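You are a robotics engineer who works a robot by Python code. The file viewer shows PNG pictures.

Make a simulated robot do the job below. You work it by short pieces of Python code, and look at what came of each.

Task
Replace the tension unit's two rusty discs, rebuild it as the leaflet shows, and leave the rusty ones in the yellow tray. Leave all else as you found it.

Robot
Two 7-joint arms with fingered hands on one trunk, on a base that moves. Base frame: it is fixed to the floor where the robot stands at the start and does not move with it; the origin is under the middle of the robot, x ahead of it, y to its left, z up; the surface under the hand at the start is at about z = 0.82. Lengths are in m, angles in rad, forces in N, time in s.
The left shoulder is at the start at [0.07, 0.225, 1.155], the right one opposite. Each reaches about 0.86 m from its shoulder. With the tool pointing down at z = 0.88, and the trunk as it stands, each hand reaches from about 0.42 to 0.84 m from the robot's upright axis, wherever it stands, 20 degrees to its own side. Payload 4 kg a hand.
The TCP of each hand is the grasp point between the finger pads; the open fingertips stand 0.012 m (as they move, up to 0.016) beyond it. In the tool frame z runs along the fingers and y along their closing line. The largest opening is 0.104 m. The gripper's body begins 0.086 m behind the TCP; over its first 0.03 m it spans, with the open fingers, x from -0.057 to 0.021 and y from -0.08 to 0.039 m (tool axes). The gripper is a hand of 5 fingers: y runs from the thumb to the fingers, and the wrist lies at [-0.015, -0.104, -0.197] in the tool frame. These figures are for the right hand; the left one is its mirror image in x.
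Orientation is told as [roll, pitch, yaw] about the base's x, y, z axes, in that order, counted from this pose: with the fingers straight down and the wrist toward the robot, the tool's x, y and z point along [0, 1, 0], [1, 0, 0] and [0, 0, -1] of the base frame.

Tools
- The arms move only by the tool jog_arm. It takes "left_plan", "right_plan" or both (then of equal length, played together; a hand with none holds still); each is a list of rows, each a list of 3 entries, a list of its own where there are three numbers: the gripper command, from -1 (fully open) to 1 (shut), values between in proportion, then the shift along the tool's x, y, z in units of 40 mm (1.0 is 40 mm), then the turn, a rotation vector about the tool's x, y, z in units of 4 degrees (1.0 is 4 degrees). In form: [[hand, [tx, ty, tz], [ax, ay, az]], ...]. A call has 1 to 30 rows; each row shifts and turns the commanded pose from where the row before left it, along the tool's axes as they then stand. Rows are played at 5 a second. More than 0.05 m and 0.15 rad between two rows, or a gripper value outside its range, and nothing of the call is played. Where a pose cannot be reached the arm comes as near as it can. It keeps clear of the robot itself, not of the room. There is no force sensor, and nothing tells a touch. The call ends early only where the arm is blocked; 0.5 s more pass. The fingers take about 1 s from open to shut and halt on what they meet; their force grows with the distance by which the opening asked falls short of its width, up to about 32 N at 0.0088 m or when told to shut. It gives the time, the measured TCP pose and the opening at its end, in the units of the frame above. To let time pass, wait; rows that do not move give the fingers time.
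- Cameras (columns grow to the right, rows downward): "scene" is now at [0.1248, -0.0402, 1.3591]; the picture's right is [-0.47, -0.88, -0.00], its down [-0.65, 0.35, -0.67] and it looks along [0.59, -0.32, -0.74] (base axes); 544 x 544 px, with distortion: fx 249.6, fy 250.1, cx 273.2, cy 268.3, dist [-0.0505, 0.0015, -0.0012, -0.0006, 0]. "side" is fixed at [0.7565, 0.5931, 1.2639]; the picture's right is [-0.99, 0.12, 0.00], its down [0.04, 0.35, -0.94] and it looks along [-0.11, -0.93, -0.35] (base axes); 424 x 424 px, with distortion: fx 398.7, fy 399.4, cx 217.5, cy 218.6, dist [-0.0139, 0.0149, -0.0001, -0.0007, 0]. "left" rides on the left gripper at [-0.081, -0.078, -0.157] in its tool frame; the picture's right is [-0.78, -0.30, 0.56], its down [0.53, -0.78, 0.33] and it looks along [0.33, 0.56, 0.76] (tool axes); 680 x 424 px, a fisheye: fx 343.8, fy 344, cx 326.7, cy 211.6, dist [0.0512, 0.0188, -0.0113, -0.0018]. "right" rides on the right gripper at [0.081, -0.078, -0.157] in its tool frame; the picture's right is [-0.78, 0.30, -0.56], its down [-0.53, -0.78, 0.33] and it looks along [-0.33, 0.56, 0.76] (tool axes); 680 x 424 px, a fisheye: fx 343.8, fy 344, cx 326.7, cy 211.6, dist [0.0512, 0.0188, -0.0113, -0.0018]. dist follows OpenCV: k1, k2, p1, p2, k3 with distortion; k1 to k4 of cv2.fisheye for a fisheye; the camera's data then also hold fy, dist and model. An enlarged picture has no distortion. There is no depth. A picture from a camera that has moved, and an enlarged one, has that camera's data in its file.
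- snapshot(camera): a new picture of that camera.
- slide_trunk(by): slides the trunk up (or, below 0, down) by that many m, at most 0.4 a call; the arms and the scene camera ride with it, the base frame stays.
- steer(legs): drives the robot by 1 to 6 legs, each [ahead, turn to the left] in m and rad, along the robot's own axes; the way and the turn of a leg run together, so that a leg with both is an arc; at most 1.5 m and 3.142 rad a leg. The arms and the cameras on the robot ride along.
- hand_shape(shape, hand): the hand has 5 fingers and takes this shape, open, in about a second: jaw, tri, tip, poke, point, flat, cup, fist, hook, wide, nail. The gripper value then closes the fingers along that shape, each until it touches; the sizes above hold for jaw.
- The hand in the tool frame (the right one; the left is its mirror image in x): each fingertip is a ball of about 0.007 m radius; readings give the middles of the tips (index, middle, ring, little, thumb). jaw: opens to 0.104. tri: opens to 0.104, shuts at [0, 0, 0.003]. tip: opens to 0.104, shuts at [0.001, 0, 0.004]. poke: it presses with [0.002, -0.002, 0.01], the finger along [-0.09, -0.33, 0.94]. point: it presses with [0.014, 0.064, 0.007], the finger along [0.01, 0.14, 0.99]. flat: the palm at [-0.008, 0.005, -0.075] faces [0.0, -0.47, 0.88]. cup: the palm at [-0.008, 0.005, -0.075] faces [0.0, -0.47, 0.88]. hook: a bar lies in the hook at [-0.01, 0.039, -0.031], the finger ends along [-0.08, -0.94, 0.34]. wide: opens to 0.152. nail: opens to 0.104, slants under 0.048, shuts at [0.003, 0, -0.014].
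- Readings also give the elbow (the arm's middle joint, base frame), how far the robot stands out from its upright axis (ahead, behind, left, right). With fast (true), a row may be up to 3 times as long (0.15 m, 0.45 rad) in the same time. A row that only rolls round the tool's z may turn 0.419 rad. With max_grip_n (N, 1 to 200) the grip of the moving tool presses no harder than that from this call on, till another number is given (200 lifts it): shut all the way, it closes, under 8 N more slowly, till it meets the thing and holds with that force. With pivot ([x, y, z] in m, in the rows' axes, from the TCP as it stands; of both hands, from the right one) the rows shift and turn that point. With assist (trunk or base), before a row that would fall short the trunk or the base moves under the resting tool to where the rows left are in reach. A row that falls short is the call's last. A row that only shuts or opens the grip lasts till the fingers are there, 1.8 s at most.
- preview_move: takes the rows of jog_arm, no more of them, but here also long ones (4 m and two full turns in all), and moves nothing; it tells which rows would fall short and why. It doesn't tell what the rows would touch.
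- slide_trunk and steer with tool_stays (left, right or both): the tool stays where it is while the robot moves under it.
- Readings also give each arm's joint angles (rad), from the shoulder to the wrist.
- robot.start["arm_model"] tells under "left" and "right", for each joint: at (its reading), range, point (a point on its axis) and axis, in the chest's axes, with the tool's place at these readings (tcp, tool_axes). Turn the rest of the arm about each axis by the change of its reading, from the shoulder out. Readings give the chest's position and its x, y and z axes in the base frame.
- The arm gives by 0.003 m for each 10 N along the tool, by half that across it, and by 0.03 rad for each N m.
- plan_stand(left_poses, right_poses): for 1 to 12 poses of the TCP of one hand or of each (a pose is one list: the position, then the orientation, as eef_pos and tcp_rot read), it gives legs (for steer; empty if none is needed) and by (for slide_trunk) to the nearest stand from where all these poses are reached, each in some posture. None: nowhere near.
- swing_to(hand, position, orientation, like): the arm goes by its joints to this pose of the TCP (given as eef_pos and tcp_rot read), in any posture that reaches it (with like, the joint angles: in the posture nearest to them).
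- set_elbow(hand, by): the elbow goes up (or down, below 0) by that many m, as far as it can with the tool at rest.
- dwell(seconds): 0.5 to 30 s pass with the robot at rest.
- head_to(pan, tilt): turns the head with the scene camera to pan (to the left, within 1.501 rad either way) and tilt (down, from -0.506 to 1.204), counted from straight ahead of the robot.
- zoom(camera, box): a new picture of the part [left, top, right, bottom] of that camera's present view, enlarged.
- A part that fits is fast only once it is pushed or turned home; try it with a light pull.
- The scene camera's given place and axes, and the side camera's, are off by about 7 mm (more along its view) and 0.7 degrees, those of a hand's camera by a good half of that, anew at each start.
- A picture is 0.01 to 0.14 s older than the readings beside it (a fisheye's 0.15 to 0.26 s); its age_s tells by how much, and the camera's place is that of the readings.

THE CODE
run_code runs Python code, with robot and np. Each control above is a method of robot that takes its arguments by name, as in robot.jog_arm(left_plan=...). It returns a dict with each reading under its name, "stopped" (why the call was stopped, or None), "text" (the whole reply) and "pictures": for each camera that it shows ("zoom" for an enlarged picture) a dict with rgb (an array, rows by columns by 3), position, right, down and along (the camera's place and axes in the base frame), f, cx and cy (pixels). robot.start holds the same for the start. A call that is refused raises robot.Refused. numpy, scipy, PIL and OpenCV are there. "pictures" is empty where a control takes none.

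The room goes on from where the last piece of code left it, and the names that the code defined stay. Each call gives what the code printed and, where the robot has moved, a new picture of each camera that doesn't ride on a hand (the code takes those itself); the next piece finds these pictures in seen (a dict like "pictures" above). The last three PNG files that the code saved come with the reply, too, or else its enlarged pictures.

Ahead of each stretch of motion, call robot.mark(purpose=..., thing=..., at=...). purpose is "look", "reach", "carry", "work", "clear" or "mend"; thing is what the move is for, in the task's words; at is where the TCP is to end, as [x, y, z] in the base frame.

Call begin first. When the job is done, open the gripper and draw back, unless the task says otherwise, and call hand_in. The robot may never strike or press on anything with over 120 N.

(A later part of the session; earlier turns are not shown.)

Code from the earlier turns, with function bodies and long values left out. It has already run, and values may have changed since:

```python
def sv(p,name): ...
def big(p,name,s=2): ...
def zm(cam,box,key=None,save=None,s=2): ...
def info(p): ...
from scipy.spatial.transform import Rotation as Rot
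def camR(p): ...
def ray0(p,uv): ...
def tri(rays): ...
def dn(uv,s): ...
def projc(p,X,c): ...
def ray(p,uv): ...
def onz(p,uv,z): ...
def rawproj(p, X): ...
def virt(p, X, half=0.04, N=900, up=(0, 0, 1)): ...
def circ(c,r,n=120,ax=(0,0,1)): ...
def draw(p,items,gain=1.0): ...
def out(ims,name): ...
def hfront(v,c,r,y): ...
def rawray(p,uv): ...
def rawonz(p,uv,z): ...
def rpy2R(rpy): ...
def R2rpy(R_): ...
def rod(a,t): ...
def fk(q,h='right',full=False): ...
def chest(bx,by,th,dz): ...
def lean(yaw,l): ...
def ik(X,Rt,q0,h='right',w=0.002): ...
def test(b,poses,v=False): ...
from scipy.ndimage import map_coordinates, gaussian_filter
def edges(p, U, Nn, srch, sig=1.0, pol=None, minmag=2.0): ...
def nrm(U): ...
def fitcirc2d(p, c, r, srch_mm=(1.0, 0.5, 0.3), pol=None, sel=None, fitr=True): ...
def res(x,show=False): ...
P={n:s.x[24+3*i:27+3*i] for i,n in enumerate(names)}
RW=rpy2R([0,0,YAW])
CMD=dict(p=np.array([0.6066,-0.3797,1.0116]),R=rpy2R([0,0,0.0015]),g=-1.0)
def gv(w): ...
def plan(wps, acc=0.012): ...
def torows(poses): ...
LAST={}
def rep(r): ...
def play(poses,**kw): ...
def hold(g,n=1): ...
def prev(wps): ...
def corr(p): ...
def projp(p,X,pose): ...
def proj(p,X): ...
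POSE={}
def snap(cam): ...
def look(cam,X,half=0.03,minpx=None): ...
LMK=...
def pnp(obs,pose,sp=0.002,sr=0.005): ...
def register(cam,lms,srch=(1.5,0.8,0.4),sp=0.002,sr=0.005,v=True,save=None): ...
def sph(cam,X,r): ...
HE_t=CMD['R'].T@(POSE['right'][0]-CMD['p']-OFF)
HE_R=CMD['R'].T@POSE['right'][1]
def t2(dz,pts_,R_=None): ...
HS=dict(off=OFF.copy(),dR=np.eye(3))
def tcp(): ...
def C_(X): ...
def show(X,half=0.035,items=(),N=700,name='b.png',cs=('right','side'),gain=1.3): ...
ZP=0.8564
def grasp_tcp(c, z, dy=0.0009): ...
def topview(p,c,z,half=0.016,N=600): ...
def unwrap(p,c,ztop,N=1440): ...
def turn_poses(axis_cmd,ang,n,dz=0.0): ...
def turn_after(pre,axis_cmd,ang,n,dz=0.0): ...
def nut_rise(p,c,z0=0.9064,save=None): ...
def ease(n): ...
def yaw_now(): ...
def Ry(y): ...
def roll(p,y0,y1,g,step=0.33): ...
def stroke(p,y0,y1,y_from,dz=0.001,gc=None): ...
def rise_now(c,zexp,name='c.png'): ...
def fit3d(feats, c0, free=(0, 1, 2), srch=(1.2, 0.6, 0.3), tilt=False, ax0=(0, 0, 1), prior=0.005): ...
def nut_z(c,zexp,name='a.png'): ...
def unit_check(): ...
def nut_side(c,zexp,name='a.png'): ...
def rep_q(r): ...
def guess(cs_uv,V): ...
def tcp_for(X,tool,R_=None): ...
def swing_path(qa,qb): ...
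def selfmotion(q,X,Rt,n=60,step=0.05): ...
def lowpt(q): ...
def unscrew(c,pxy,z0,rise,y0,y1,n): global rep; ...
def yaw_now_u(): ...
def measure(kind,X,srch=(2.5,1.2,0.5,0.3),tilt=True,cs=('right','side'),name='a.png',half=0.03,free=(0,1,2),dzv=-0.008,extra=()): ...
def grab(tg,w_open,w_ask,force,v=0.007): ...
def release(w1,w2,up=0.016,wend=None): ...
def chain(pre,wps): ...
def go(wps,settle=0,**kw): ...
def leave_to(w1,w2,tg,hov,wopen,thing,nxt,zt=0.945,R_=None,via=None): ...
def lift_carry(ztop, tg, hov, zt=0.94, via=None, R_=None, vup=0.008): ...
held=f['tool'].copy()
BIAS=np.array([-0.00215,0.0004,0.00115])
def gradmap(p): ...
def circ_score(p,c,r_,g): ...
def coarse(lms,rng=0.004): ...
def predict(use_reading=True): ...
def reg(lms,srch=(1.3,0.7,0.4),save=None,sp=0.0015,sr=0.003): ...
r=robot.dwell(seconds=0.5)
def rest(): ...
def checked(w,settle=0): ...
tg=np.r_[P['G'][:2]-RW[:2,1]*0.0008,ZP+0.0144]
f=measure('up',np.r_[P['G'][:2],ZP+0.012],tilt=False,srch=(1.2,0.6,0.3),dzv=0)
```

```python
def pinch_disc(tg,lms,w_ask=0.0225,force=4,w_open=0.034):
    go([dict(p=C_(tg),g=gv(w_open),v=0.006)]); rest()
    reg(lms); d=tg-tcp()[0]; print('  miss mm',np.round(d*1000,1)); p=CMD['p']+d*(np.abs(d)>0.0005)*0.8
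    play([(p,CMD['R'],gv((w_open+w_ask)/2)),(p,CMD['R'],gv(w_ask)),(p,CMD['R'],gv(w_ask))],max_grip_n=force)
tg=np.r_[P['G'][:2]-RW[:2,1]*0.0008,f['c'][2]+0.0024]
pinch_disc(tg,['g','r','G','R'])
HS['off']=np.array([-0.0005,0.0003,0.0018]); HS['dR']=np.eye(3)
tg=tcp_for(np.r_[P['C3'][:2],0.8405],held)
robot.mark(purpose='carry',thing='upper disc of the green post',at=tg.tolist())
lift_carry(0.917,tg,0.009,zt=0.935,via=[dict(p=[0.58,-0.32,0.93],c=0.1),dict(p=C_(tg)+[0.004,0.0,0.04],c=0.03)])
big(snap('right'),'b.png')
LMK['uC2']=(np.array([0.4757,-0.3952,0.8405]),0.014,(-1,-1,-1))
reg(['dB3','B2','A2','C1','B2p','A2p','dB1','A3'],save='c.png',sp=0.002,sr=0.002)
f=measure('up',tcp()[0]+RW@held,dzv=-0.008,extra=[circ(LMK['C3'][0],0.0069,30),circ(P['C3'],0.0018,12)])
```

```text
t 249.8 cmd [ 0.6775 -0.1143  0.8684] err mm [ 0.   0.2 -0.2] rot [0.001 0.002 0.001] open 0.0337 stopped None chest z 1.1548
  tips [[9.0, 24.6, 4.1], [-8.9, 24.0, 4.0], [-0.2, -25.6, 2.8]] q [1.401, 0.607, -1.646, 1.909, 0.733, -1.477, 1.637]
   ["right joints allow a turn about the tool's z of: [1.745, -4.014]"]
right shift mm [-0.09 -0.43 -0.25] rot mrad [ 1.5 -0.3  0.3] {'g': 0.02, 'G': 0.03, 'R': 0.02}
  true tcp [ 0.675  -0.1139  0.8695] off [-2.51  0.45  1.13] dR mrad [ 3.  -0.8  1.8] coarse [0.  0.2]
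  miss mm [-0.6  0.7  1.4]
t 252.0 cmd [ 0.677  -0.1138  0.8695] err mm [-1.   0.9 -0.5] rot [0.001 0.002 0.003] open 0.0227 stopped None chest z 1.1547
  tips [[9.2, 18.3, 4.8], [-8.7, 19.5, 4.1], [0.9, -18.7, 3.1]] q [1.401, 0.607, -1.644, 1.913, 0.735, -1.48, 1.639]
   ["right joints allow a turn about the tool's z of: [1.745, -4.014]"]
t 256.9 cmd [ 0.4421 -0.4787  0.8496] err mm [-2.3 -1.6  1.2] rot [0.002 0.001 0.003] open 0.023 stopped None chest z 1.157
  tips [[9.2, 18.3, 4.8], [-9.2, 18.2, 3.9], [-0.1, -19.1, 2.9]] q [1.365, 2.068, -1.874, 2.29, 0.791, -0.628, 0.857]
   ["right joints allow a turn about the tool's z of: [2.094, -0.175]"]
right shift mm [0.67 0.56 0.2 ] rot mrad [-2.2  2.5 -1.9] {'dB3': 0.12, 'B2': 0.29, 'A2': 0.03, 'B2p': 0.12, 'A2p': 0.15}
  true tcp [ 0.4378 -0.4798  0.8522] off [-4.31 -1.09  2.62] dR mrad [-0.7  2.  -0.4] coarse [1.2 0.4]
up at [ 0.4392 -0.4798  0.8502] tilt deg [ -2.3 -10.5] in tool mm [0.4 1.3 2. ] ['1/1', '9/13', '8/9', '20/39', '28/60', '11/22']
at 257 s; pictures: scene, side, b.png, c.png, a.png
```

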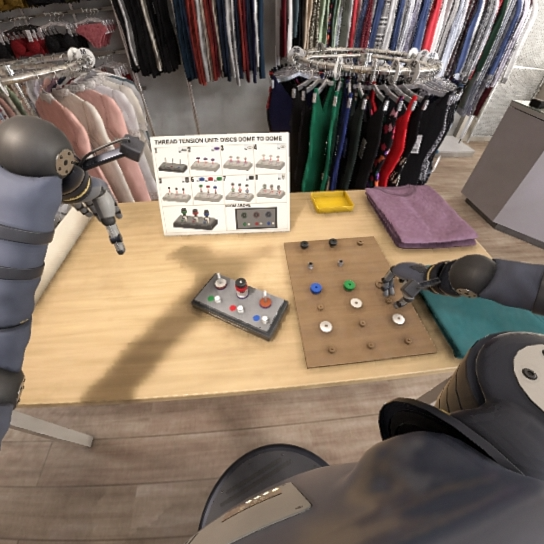

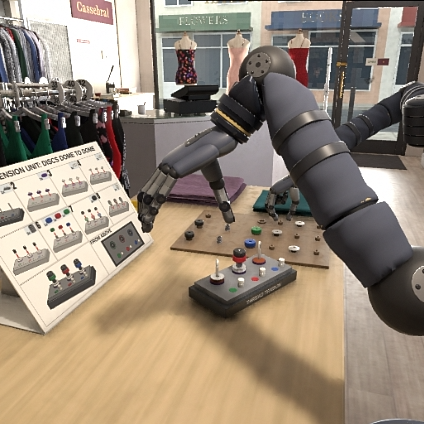

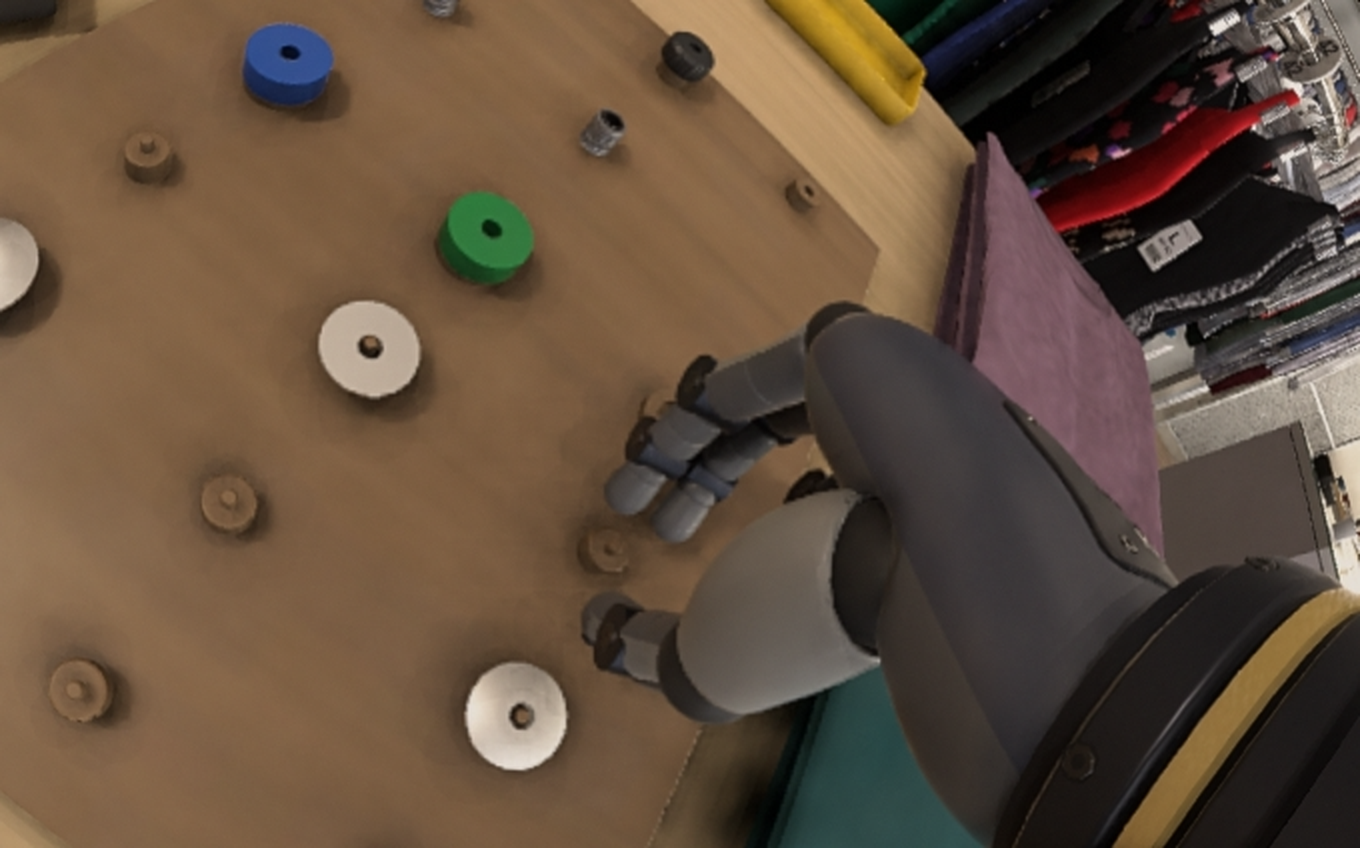

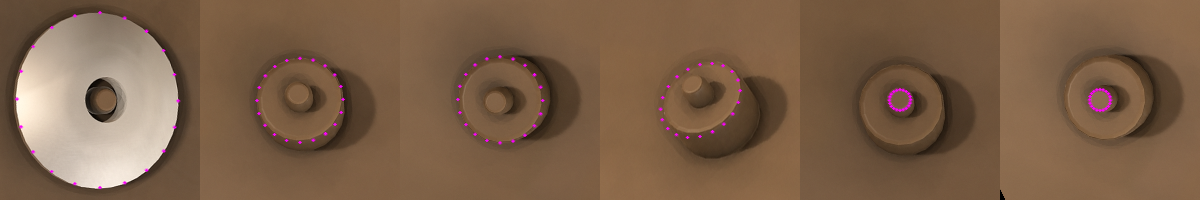

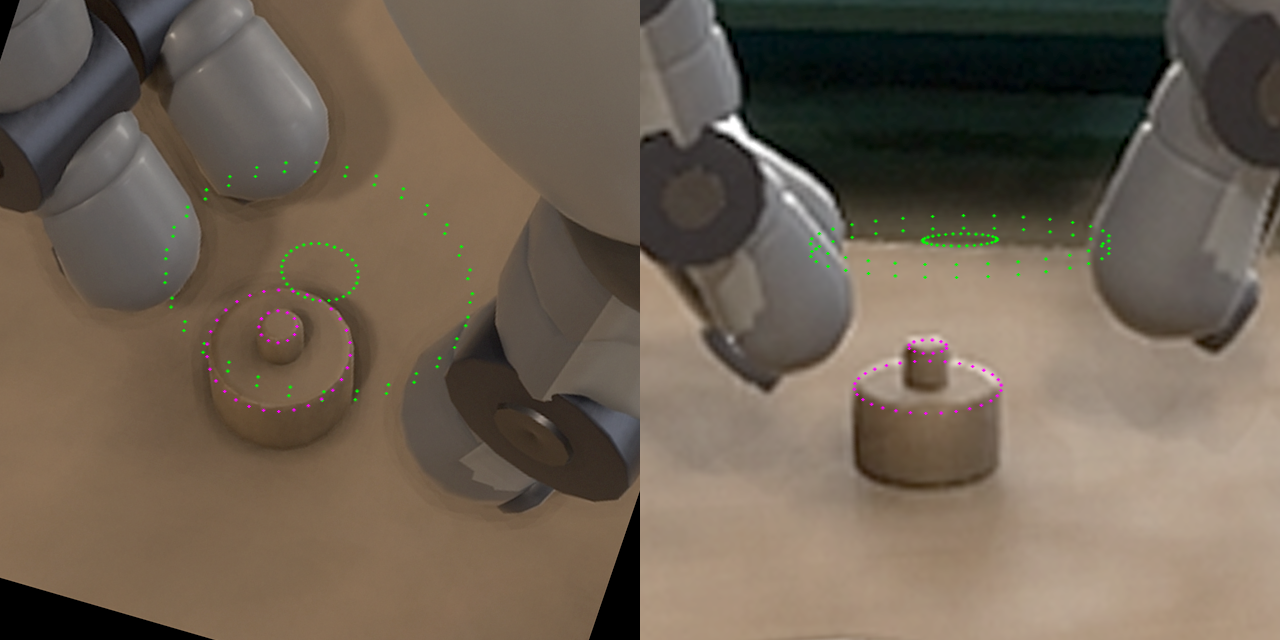

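```python
Xu=np.r_[P['G'][:2],ZP+0.012]
out([virt(look('side',Xu),Xu,0.03,500),virt(look('scene',Xu),Xu,0.03,500)],'b.png')
HS['off']=np.array([-0.0027,0.0008,0.0018]); HS['dR']=np.eye(3)
tg=np.r_[P['G'][:2]-RW[:2,1]*0.0008,ZP+0.0144]
robot.mark(purpose='mend',thing='upper disc of the green post',at=tg.tolist())
q=C_(tg)
checked([dict(p=CMD['p']+[0.003,0,0.035],c=0.02,g=gv(0.028)),dict(p=[0.58,-0.32,0.935],c=0.1),dict(p=q+[0,0,0.072],c=0.03,g=gv(0.04)),dict(p=q+[0,0,0.012],v=0.015)])
reg(['g','r','G','R'])
f=measure('up',Xu,tilt=True,srch=(1.2,0.6,0.3),dzv=0)
```

```text
t 261.6 cmd [ 0.6771 -0.114   0.881 ] err mm [0.4 0.2 0.6] rot [0.001 0.002 0.003] open 0.0392 stopped None chest z 1.1535
  tips [[8.7, 27.5, 3.8], [-9.5, 27.1, 3.8], [-0.2, -26.8, 3.7]] q [1.424, 0.611, -1.628, 1.922, 0.761, -1.497, 1.627]
   ["right joints allow a turn about the tool's z of: [1.745, -4.014]"]
right shift mm [-0.53 -0.24 -0.25] rot mrad [ 1.  -2.   0.9] {'g': 0.04, 'r': 0.04, 'G': 0.02, 'R': 0.02}
  true tcp [ 0.6749 -0.1135  0.8827] off [-2.15  0.48  1.73] dR mrad [ 2.5 -2.5  2.4] coarse [0. 0.]
up at [ 0.6744 -0.1135  0.8685] tilt deg [-0.  -0.1] in tool mm [-0.1 -0.5 14.3] ['43/47', '56/59', '36/36', '42/43', '68/86', '24/34']
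at 262 s; pictures: scene, side, b.png, a.png
```

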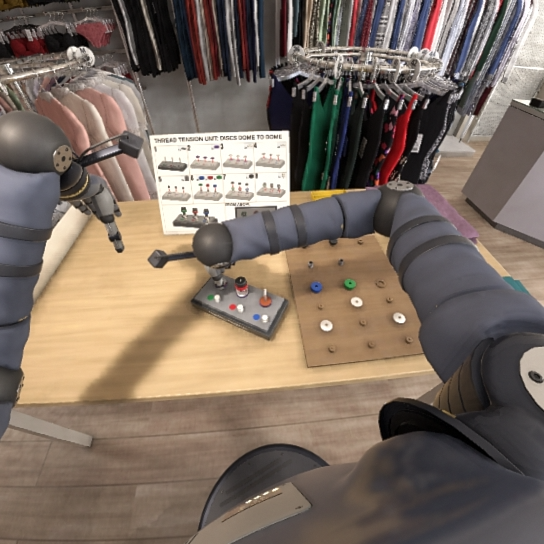

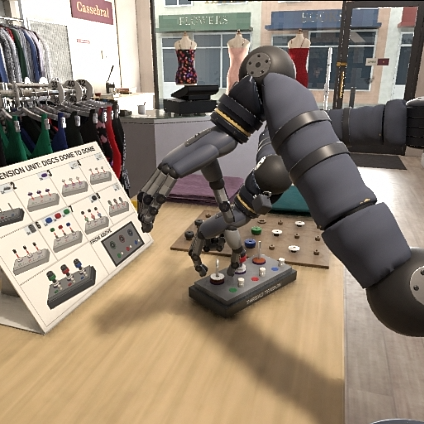

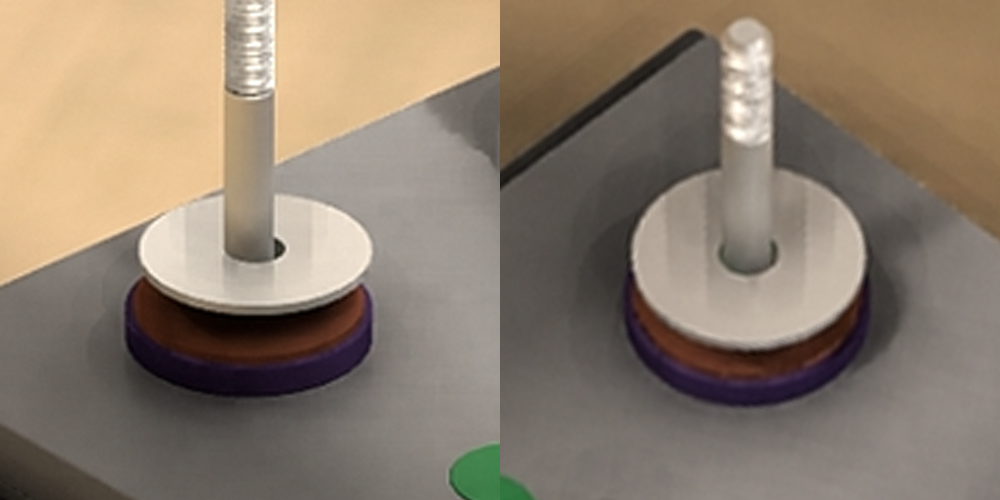

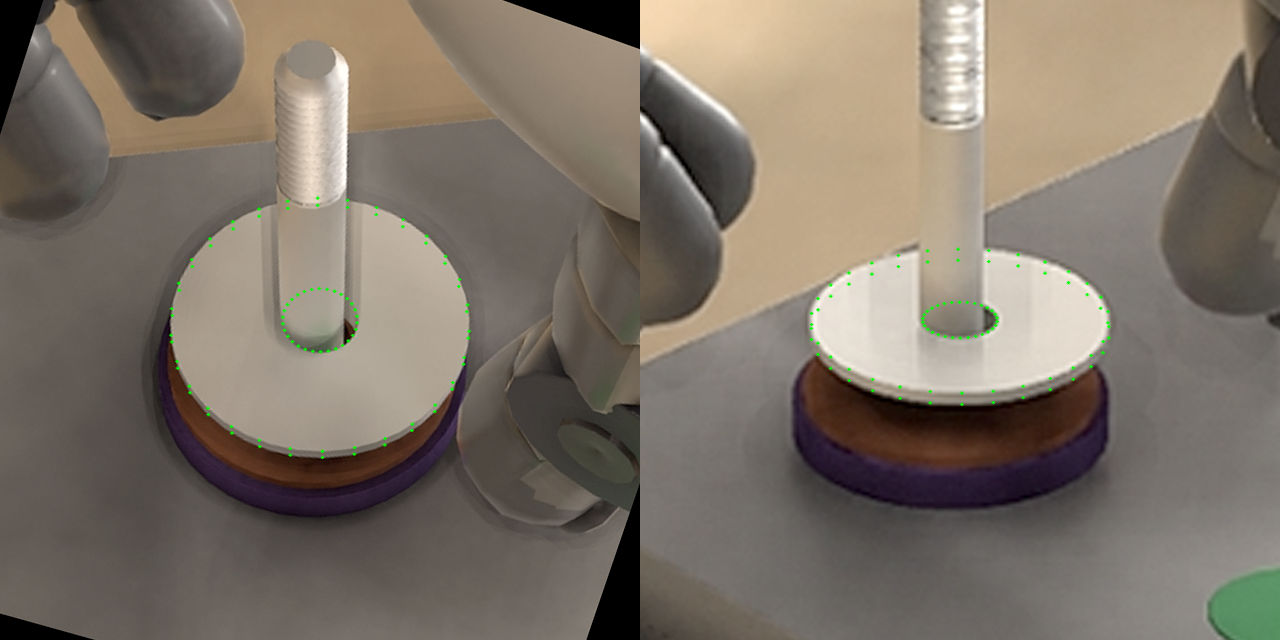

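```python
tg=np.r_[P['G'][:2]-RW[:2,1]*0.0008,f['c'][2]+0.0024]
pinch_disc(tg,['g','r','G','R'],w_ask=0.019,force=5,w_open=0.033)
go([dict(p=CMD['p']+[0,0,0.046],v=0.008)]); rest()
reg(['g','r','R'])
f=measure('up',tcp()[0]+RW@held,dzv=-0.008)
```

```text
t 263.1 cmd [ 0.6765 -0.1137  0.8691] err mm [-1.6  0.1  0.8] rot [0.002 0.001 0.001] open 0.0341 stopped None chest z 1.1537
  tips [[9.5, 24.4, 3.9], [-8.5, 22.4, 4.2], [0.3, -23.2, 2.7]] q [1.4, 0.607, -1.639, 1.92, 0.735, -1.489, 1.639]
   ["right joints allow a turn about the tool's z of: [1.745, -4.014]"]
right shift mm [-0.29 -0.43 -0.06] rot mrad [ 1.5 -1.6  0.7] {'g': 0.05, 'r': 0.05, 'G': 0.03, 'R': 0.03}
  true tcp [ 0.6726 -0.113   0.8709] off [-3.93  0.73  1.74] dR mrad [ 3.  -2.1  2.2] coarse [ 0.6 -0.4]
  miss mm [ 1.8 -0.2 -0. ]
t 265.2 cmd [ 0.678  -0.1137  0.8691] err mm [-0.3 -1.   2.3] rot [0.001 0.002 0.001] open 0.023 stopped None chest z 1.1537
  tips [[8.2, 19.0, 3.7], [-8.9, 17.3, 4.1], [-0.7, -18.5, 2.2]] q [1.401, 0.609, -1.637, 1.915, 0.738, -1.485, 1.632]
   ["right joints allow a turn about the tool's z of: [1.745, -4.014]"]
t 266.9 cmd [ 0.678  -0.1137  0.9151] err mm [-0.3  0.4  0.2] rot [0.002 0.001 0.003] open 0.022 stopped None chest z 1.1537
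  tips [[7.6, 18.3, 3.7], [-8.6, 16.8, 3.7], [0.5, -18.2, 3.1]] q [1.466, 0.614, -1.571, 1.939, 0.824, -1.552, 1.588]
   ["right joints allow a turn about the tool's z of: [1.396, -4.014]"]
right shift mm [-0.26  0.19  0.45] rot mrad [-0.2 -1.2  0.9] {'g': 0.02, 'r': 0.02, 'R': 0.02}
  true tcp [ 0.6755 -0.1131  0.917 ] off [-2.44  0.56  1.84] dR mrad [ 1.3 -1.7  2.4] coarse [-0.4  0.2]
up at [ 0.6769 -0.112   0.9136] tilt deg [-1.5 -1.5] in tool mm [1.4 1.1 3.4] ['34/37', '87/88', '27/27', '26/35', '89/90', '15/18']
at 267 s; pictures: scene, side, a.png
```

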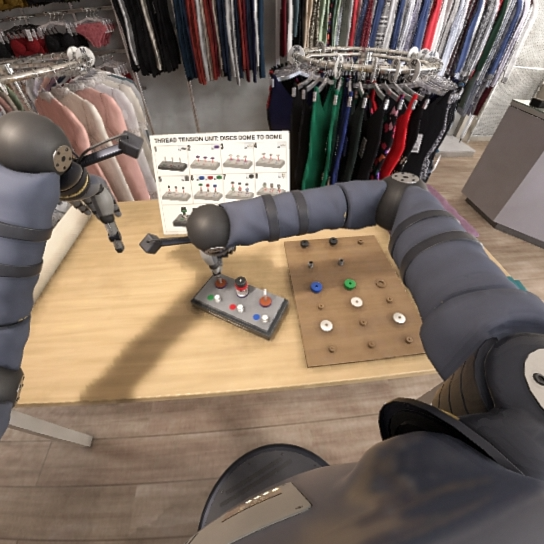

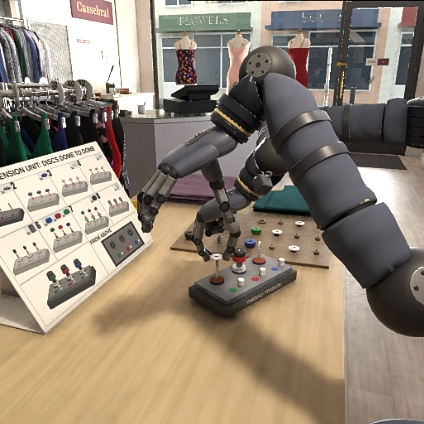

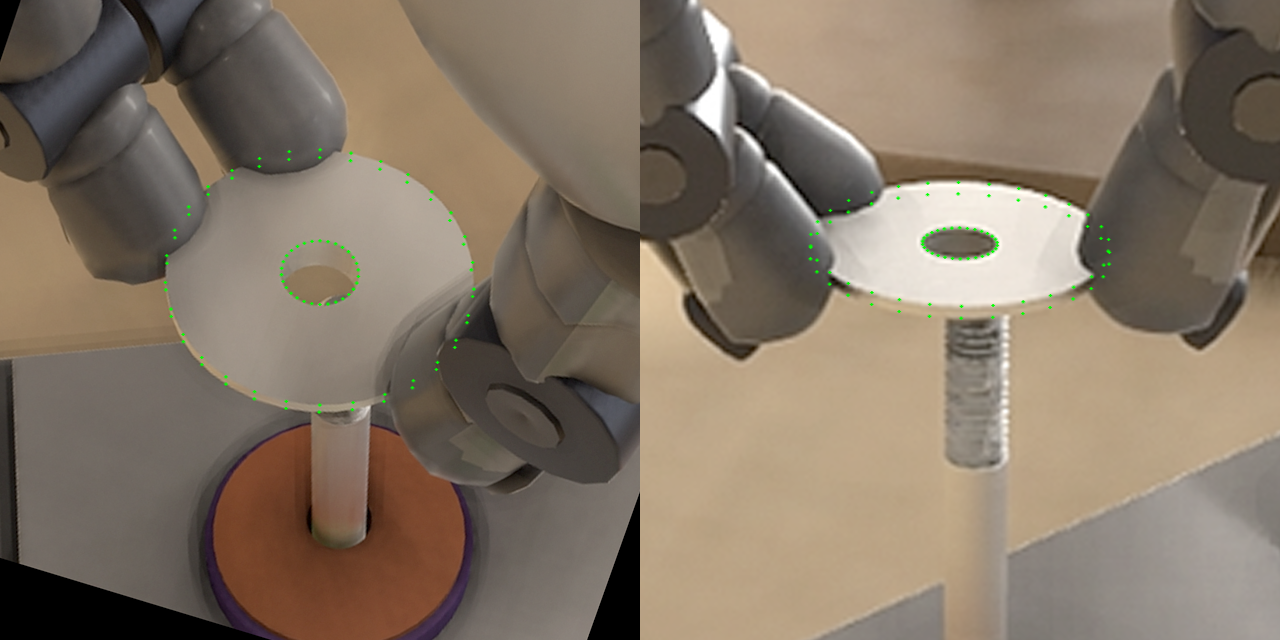

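```python
held=f['tool'].copy()
HS['off']=np.array([-0.0038,-0.0008,0.0024]); HS['dR']=np.eye(3)
tg=tcp_for(np.r_[P['C3'][:2],0.8405],held)
robot.mark(purpose='carry',thing='upper disc of the green post',at=tg.tolist())
checked([dict(p=CMD['p']+[0,0,0.018],v=0.02,c=0.012),dict(p=[0.58,-0.32,0.93],c=0.1),dict(p=C_(tg)+[0.004,0.0,0.04],c=0.03),dict(p=C_(tg)+[0,0,0.008],v=0.02)])
for n in ('C1','C2','C3','B2','A1','A2','A3'): LMK[n]=(np.r_[P[n][:2],0.8365],0.0065,None)
reg(['dB3','B2','A2','C1','B2p','A2p','C1p'],save='c.png',sp=0.002,sr=0.002)
f=measure('up',tcp()[0]+RW@held,dzv=-0.008,extra=[circ(LMK['C3'][0]-[0,0,0.0075],0.0069,30),circ(P['C3'],0.0018,12)])
```

```text
t 271.1 cmd [ 0.4452 -0.4784  0.8495] err mm [ 1.6 -1.6  1.2] rot [0.001 0.002 0.003] open 0.021 stopped None chest z 1.1531
  tips [[9.4, 17.9, 4.5], [-8.6, 15.1, 2.6], [-0.1, -19.6, 3.6]] q [1.332, 2.049, -1.831, 2.29, 0.803, -0.637, 0.873]
   ["right joints allow a turn about the tool's z of: [2.094, -0.175]"]
right shift mm [-0.11  0.89  0.4 ] rot mrad [-5.6  0.3  0.4] {'dB3': 0.32, 'B2': 0.17, 'A2': 0.43, 'C1': 0.08, 'B2p': 0.4, 'A2p': 0.13, 'C1p': 0.13}
  true tcp [ 0.4445 -0.4783  0.8528] off [-0.69  0.17  3.38] dR mrad [-4.1 -0.2  1.9] coarse [-0.8 -1.2]
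up at [ 0.4461 -0.4777  0.8479] tilt deg [-3.6  1.6] in tool mm [0.9 1.4 5. ] ['33/35', '90/90', '26/28', '22/35', '81/90', '0/6']
at 272 s; pictures: scene, side, c.png, a.png
```

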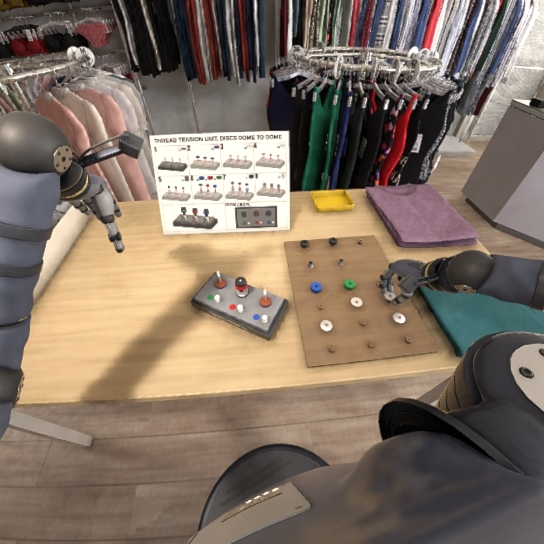

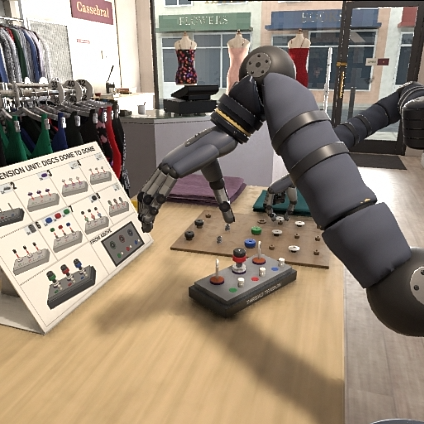

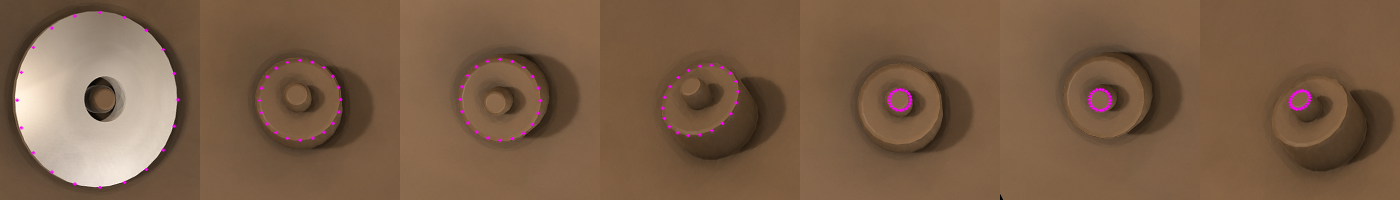

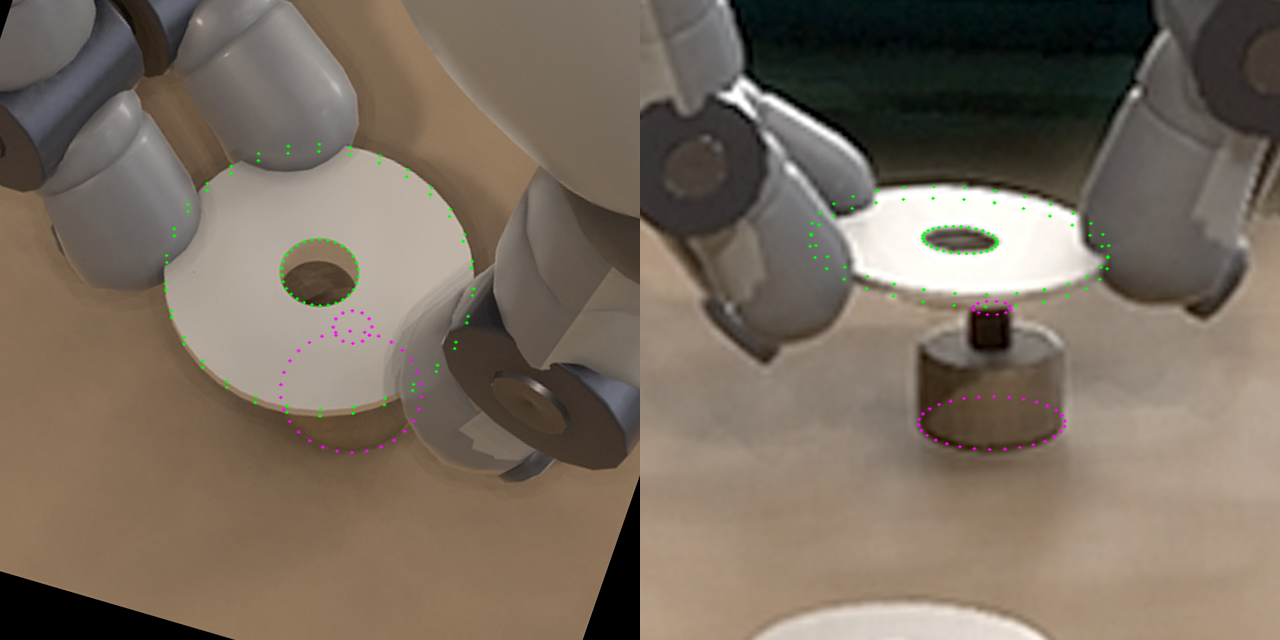

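```python
go([dict(p=CMD['p']+[-0.0024,-0.0003,-0.0015],v=0.004)]); rest()
reg(['dB3','B2','A2','C1','B2p','A2p','C1p'],sp=0.002,sr=0.002)
f=measure('up',tcp()[0]+RW@f['tool'],dzv=-0.008,extra=[circ(LMK['C3'][0]-[0,0,0.0075],0.0069,30),circ(P['C3'],0.0018,12)])
d=np.r_[P['C3'][:2]+[0.0002,0],0.8407]-f['c']; print(d*1000)
if np.linalg.norm(d[:2])<0.0015:
    go([dict(p=CMD['p']+d*[0.7,0.7,1],v=0.003)]); rest()
    predict(); V=show(P['C3'],name='b.png',half=0.03)
```

```text
t 272.3 cmd [ 0.4428 -0.4787  0.848 ] err mm [ 1.3 -0.9  0.8] rot [0.001 0.002 0.003] open 0.0197 stopped None chest z 1.1531
  tips [[9.4, 17.9, 4.5], [-8.5, 15.2, 4.3], [0.0, -18.3, 3.7]] q [1.332, 2.056, -1.841, 2.29, 0.792, -0.628, 0.876]
   ["right joints allow a turn about the tool's z of: [2.094, -0.175]"]
right shift mm [ 0.52  1.62 -0.09] rot mrad [-9.   2.1  0.8] {'dB3': 0.38, 'B2': 0.1, 'A2': 0.26, 'C1': 0.11, 'B2p': 0.06, 'A2p': 0.17, 'C1p': 0.06}
  true tcp [ 0.4419 -0.4785  0.8511] off [-0.93  0.21  3.15] dR mrad [-7.5  1.6  2.3] coarse [ 0.4 -0.4]
up at [ 0.4432 -0.4779  0.8458] tilt deg [-4.3  2.2] in tool mm [0.9 1.2 5.3] ['33/35', '83/90', '27/28', '24/34', '61/90', '1/7']
[-0.238  -0.2073 -5.1329]
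t 273.7 cmd [ 0.4426 -0.4789  0.8428] err mm [-0.1 -0.8  0.1] rot [0.001 0.002 0.003] open 0.0206 stopped None chest z 1.1531
  tips [[9.4, 17.9, 4.5], [-8.8, 15.1, 2.1], [-1.4, -18.7, 3.8]] q [1.335, 2.051, -1.864, 2.286, 0.764, -0.62, 0.895]
   ["right joints allow a turn about the tool's z of: [2.094, -0.175]"]
at 274 s; pictures: scene, side, a.png, b.png
```

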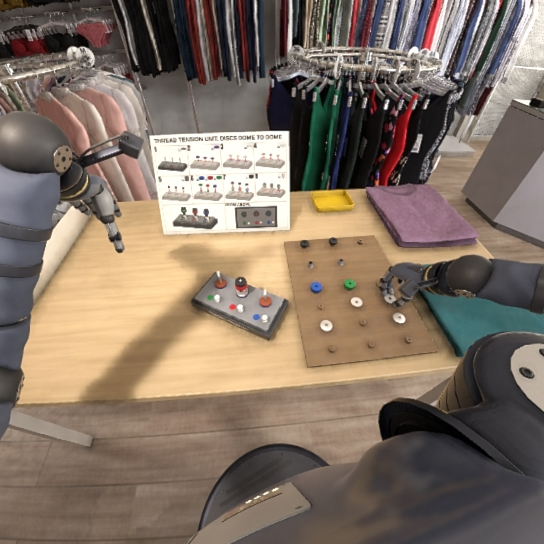

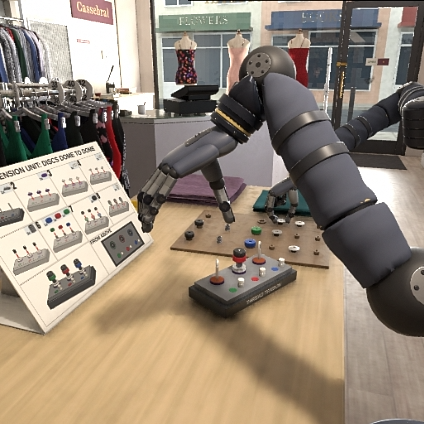

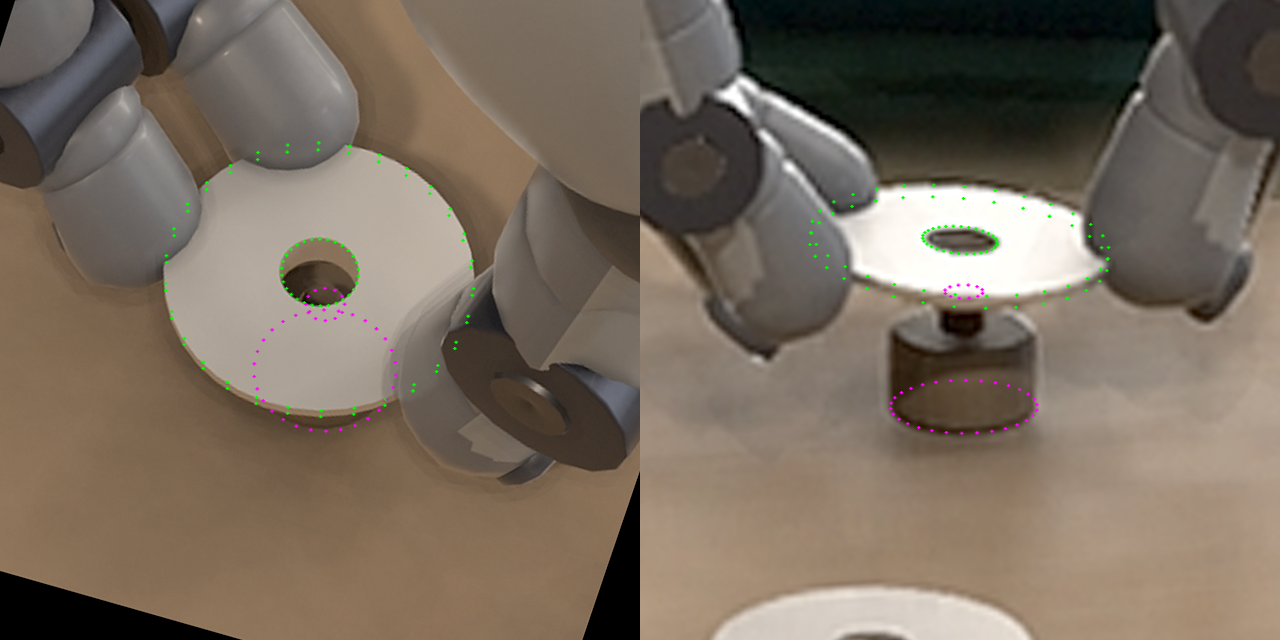

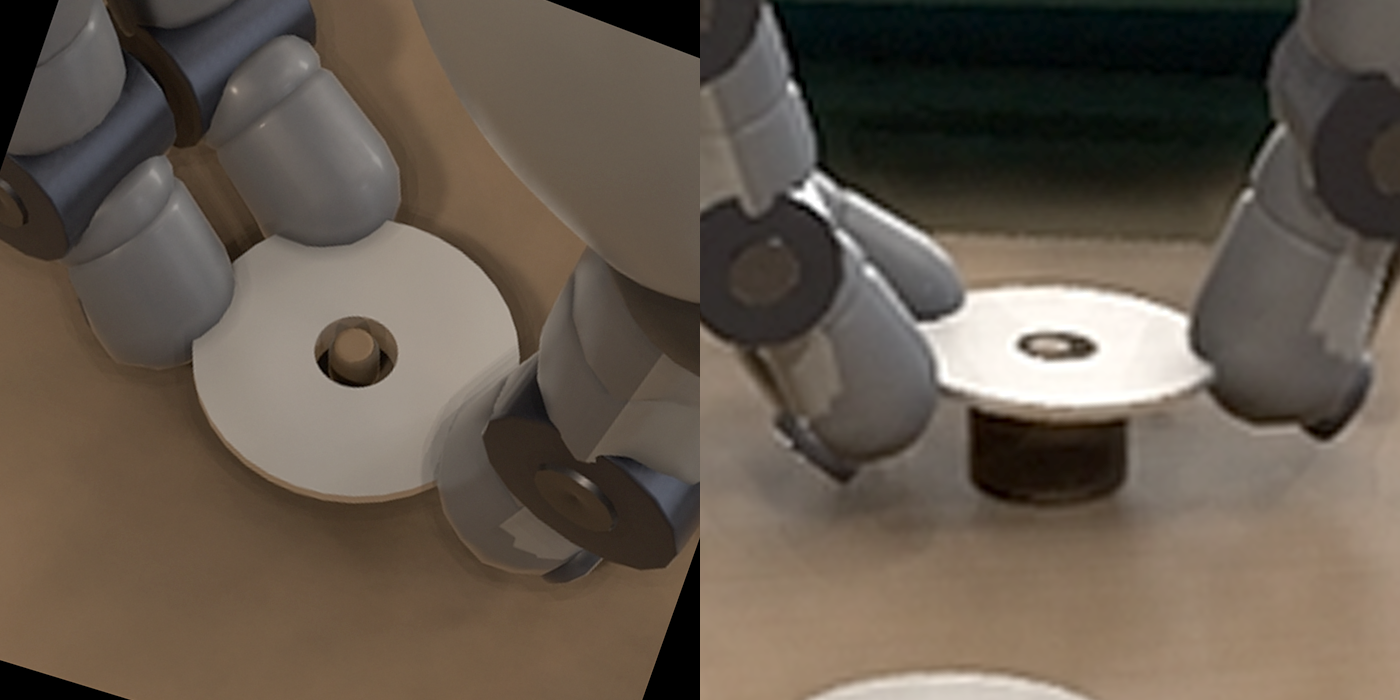

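```python
p0=CMD['p'].copy()
robot.mark(purpose='clear',thing='upper disc of the green post',at=(p0+[0,0,0.03]).tolist())
play([(p0,RW,gv(0.028)),(p0,RW,gv(0.037))])
HS['off']=np.array([-0.002,0.0007,0.0015])
robot.mark(purpose='reach',thing='rusty disc of the blue post',at=[P['B'][0],P['B'][1],0.865])
q=C_(np.r_[P['B'][:2],0.94])
ps=plan([dict(p=p0+[0,0,0.012],v=0.012),dict(p=p0+[0.003,0,0.04],c=0.02),dict(p=[0.56,-0.33,0.945],c=0.09,g=gv(0.07)),dict(p=q,g=-1.0)])
print(robot.preview_move(right_plan=torows(ps))['text'].split('\n')[0]); play(ps)
r=robot.hand_shape(shape='nail',hand='right'); CMD['g']=-1.0; rep(r); print(r['right_fingertips'])
go([dict(p=q-[0,0,0.015],g=gv(0.05),v=0.006),dict(p=q-[0,0,0.035],g=gv(0.036),v=0.008)]); rest(); print(LAST['right_fingertips'])
reg(['g','r','b','G','R','B'])
V=show(tcp()[0]-[0,0,0.005],name='a.png',half=0.05,N=900)
out([virt(look('side',P['C3']),P['C3'],0.025,400),virt(look('scene',P['C3']),P['C3'],0.025,400)],'b.png')
```

```text
t 275.8 cmd [ 0.4426 -0.4789  0.8428] err mm [-0.1 -0.8 -0.3] rot [0.001 0.002 0.003] open 0.0362 stopped None chest z 1.1531
  tips [[9.5, 25.8, 4.9], [-9.1, 24.9, 2.8], [0.2, -26.7, 3.2]] q [1.337, 2.049, -1.864, 2.286, 0.763, -0.621, 0.895]
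   ["right joints allow a turn about the tool's z of: [2.094, -0.175]"]
every row is in reach
t 278.9 cmd [ 0.5741 -0.1895  0.9385] err mm [0.5 1.4 2.5] rot [0.001 0.002 0.001] open 0.0961 stopped None chest z 1.1551
  tips [[7.7, 57.9, 2.9], [-9.9, 58.6, 3.5], [-0.6, -59.9, 2.3]] q [1.464, 0.949, -1.52, 2.381, 0.859, -1.649, 1.646]
   ["right joints allow a turn about the tool's z of: [1.396, -4.538]"]
t 279.8 cmd [ 0.5741 -0.1895  0.9385] err mm [0.8 0.9 2.3] rot [0.001 0.002 0.001] open 0.0986 stopped None chest z 1.1551
  tips [[-0.4, 59.0, 2.3], [-8.7, -3.1, -43.2], [0.1, -60.2, 0.8]] q [1.463, 0.951, -1.52, 2.381, 0.857, -1.648, 1.644]
[[-0.0004, 0.059, 0.0023], [-0.0087, -0.0031, -0.0432], [-0.0256, -0.0078, -0.0551], [-0.0358, -0.0076, -0.0616], [0.0001, -0.0602, 0.0008]]
t 281.5 cmd [ 0.5741 -0.1895  0.9035] err mm [ 0.5  1.3 -0.2] rot [0.001 0.002 0.001] open 0.0418 stopped None chest z 1.1551
  tips [[0.2, 28.4, -13.7], [-9.2, -4.0, -46.4], [0.7, -27.8, -15.1]] q [1.379, 0.951, -1.573, 2.367, 0.738, -1.604, 1.667]
   ["right joints allow a turn about the tool's z of: [1.222, -4.538]"]
[[0.0018, 0.0227, -0.0155], [-0.0091, -0.0039, -0.0502], [-0.0247, -0.0068, -0.058], [-0.0363, -0.0074, -0.0636], [0.001, -0.0245, -0.0159]]
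right shift mm [-0.15  0.    0.31] rot mrad [ 0.4  0.  -0.2] {'g': 0.11, 'r': 0.04, 'b': 0.08, 'G': 0.07, 'R': 0.04, 'B': 0.03}
  true tcp [ 0.5716 -0.1886  0.905 ] off [-2.51  0.91  1.46] dR mrad [ 1.9 -0.5  1.3] coarse [0.6 0.6]
at 282 s; pictures: scene, side, a.png, b.png
```

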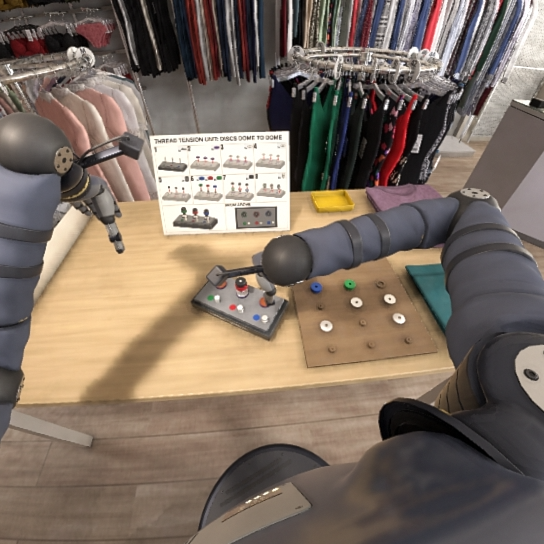

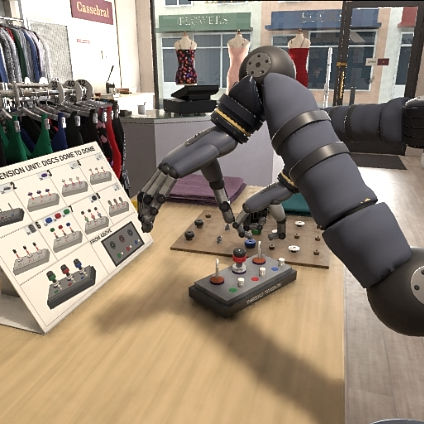

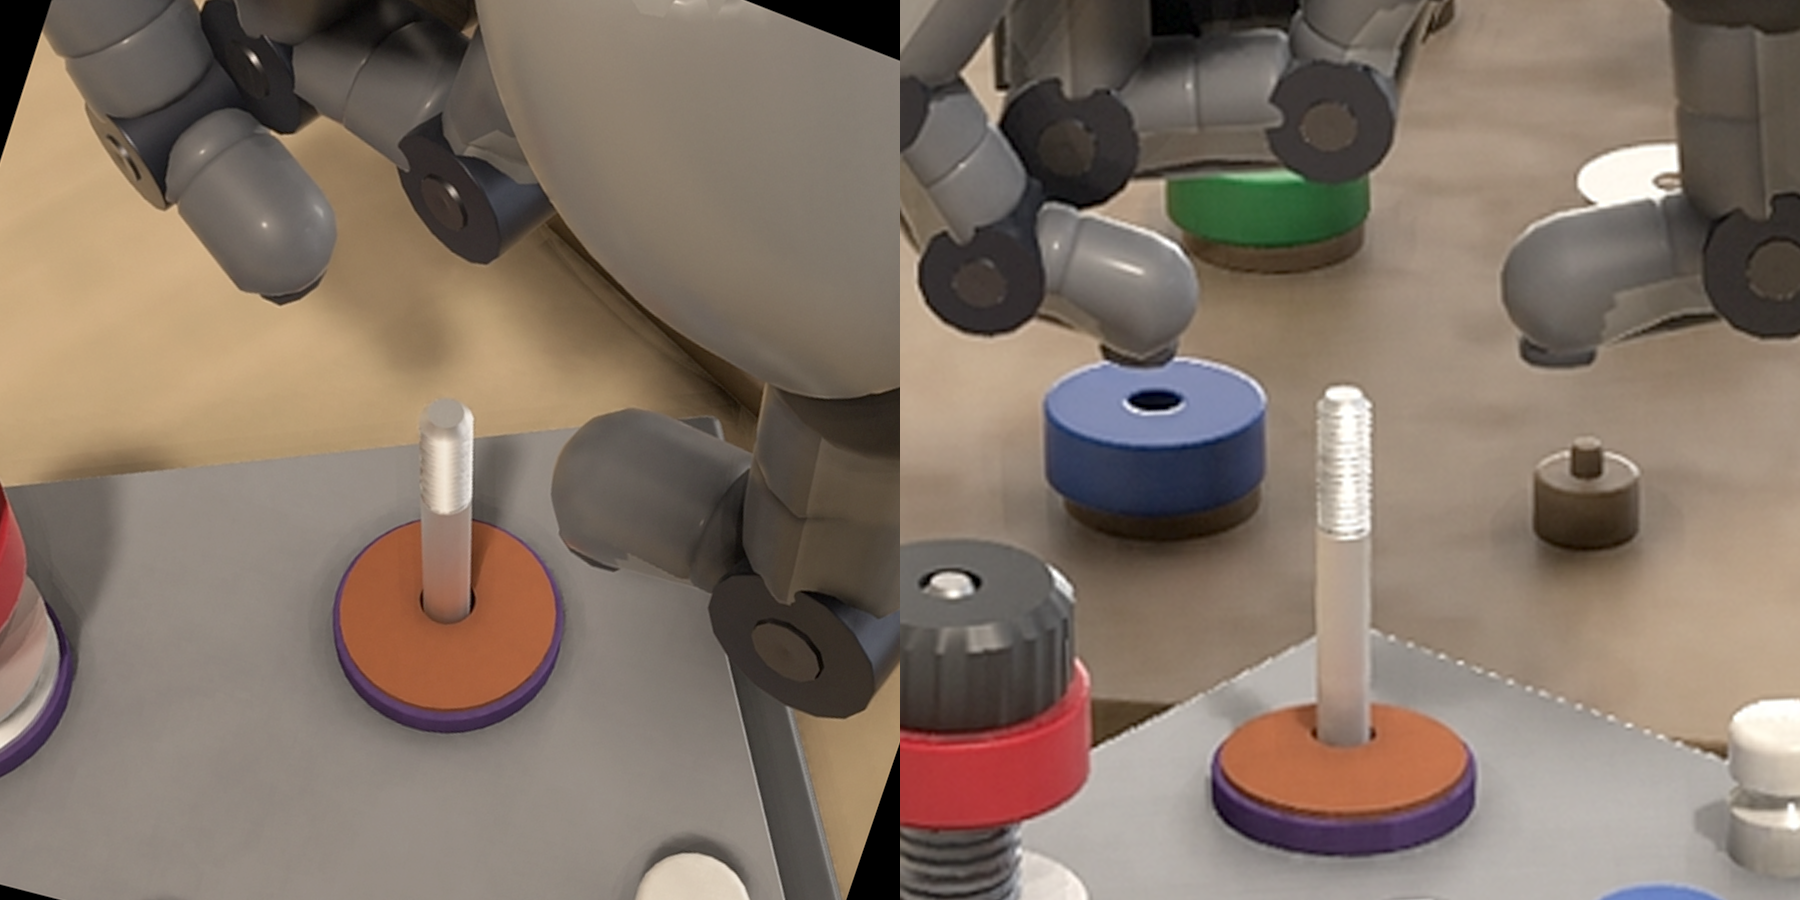

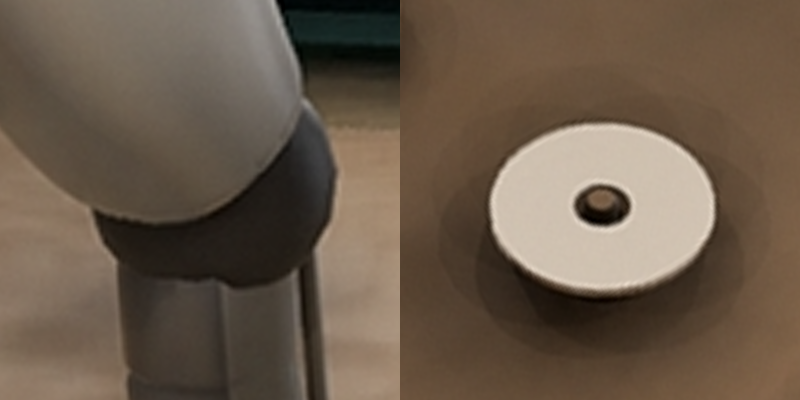

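```python
t,Rt=tcp()
for nm,a_,b_ in [('mid DIP cap',(440,203),(429,127)),('mid PIP cap',(253,60),(169,148)),('idx DIP cap',(125,148),(81,282)),('thumb DIP cap',(787,648),(877,268))]:
    X=tri([ray(V['right'],a_),ray(V['side'],b_)]); print(nm,np.round(Rt.T@(X-t)*1000,1))
tips=t+np.array(LAST['right_fingertips'])[[0,4]]@Rt.T
ims=[];ims2=[]
for tp in tips:
    X=tp-[0,0,0.005]
    v=virt(look('side',X,0.02),X,0.014,700); ims.append(draw(v,[(sph('side',tp,0.007),(0,255,0))],1.5))
    v=virt(look('right',X,0.02),X,0.014,700); ims2.append(draw(v,[(sph('right',tp,0.007),(0,255,0))],1.7))
out(ims,'a.png'); out(ims2,'b.png'); print(tips)
```

```text
mid DIP cap [ -1.1   2.3 -33.1]
mid PIP cap [ -3.9  31.2 -29.7]
idx DIP cap [  7.4  40.5 -18.5]
thumb DIP cap [  7.  -46.9 -20. ]
[[ 0.594  -0.1924  0.9205]
 [ 0.5481 -0.1816  0.9209]]
at 282 s; pictures: a.png, b.png
```

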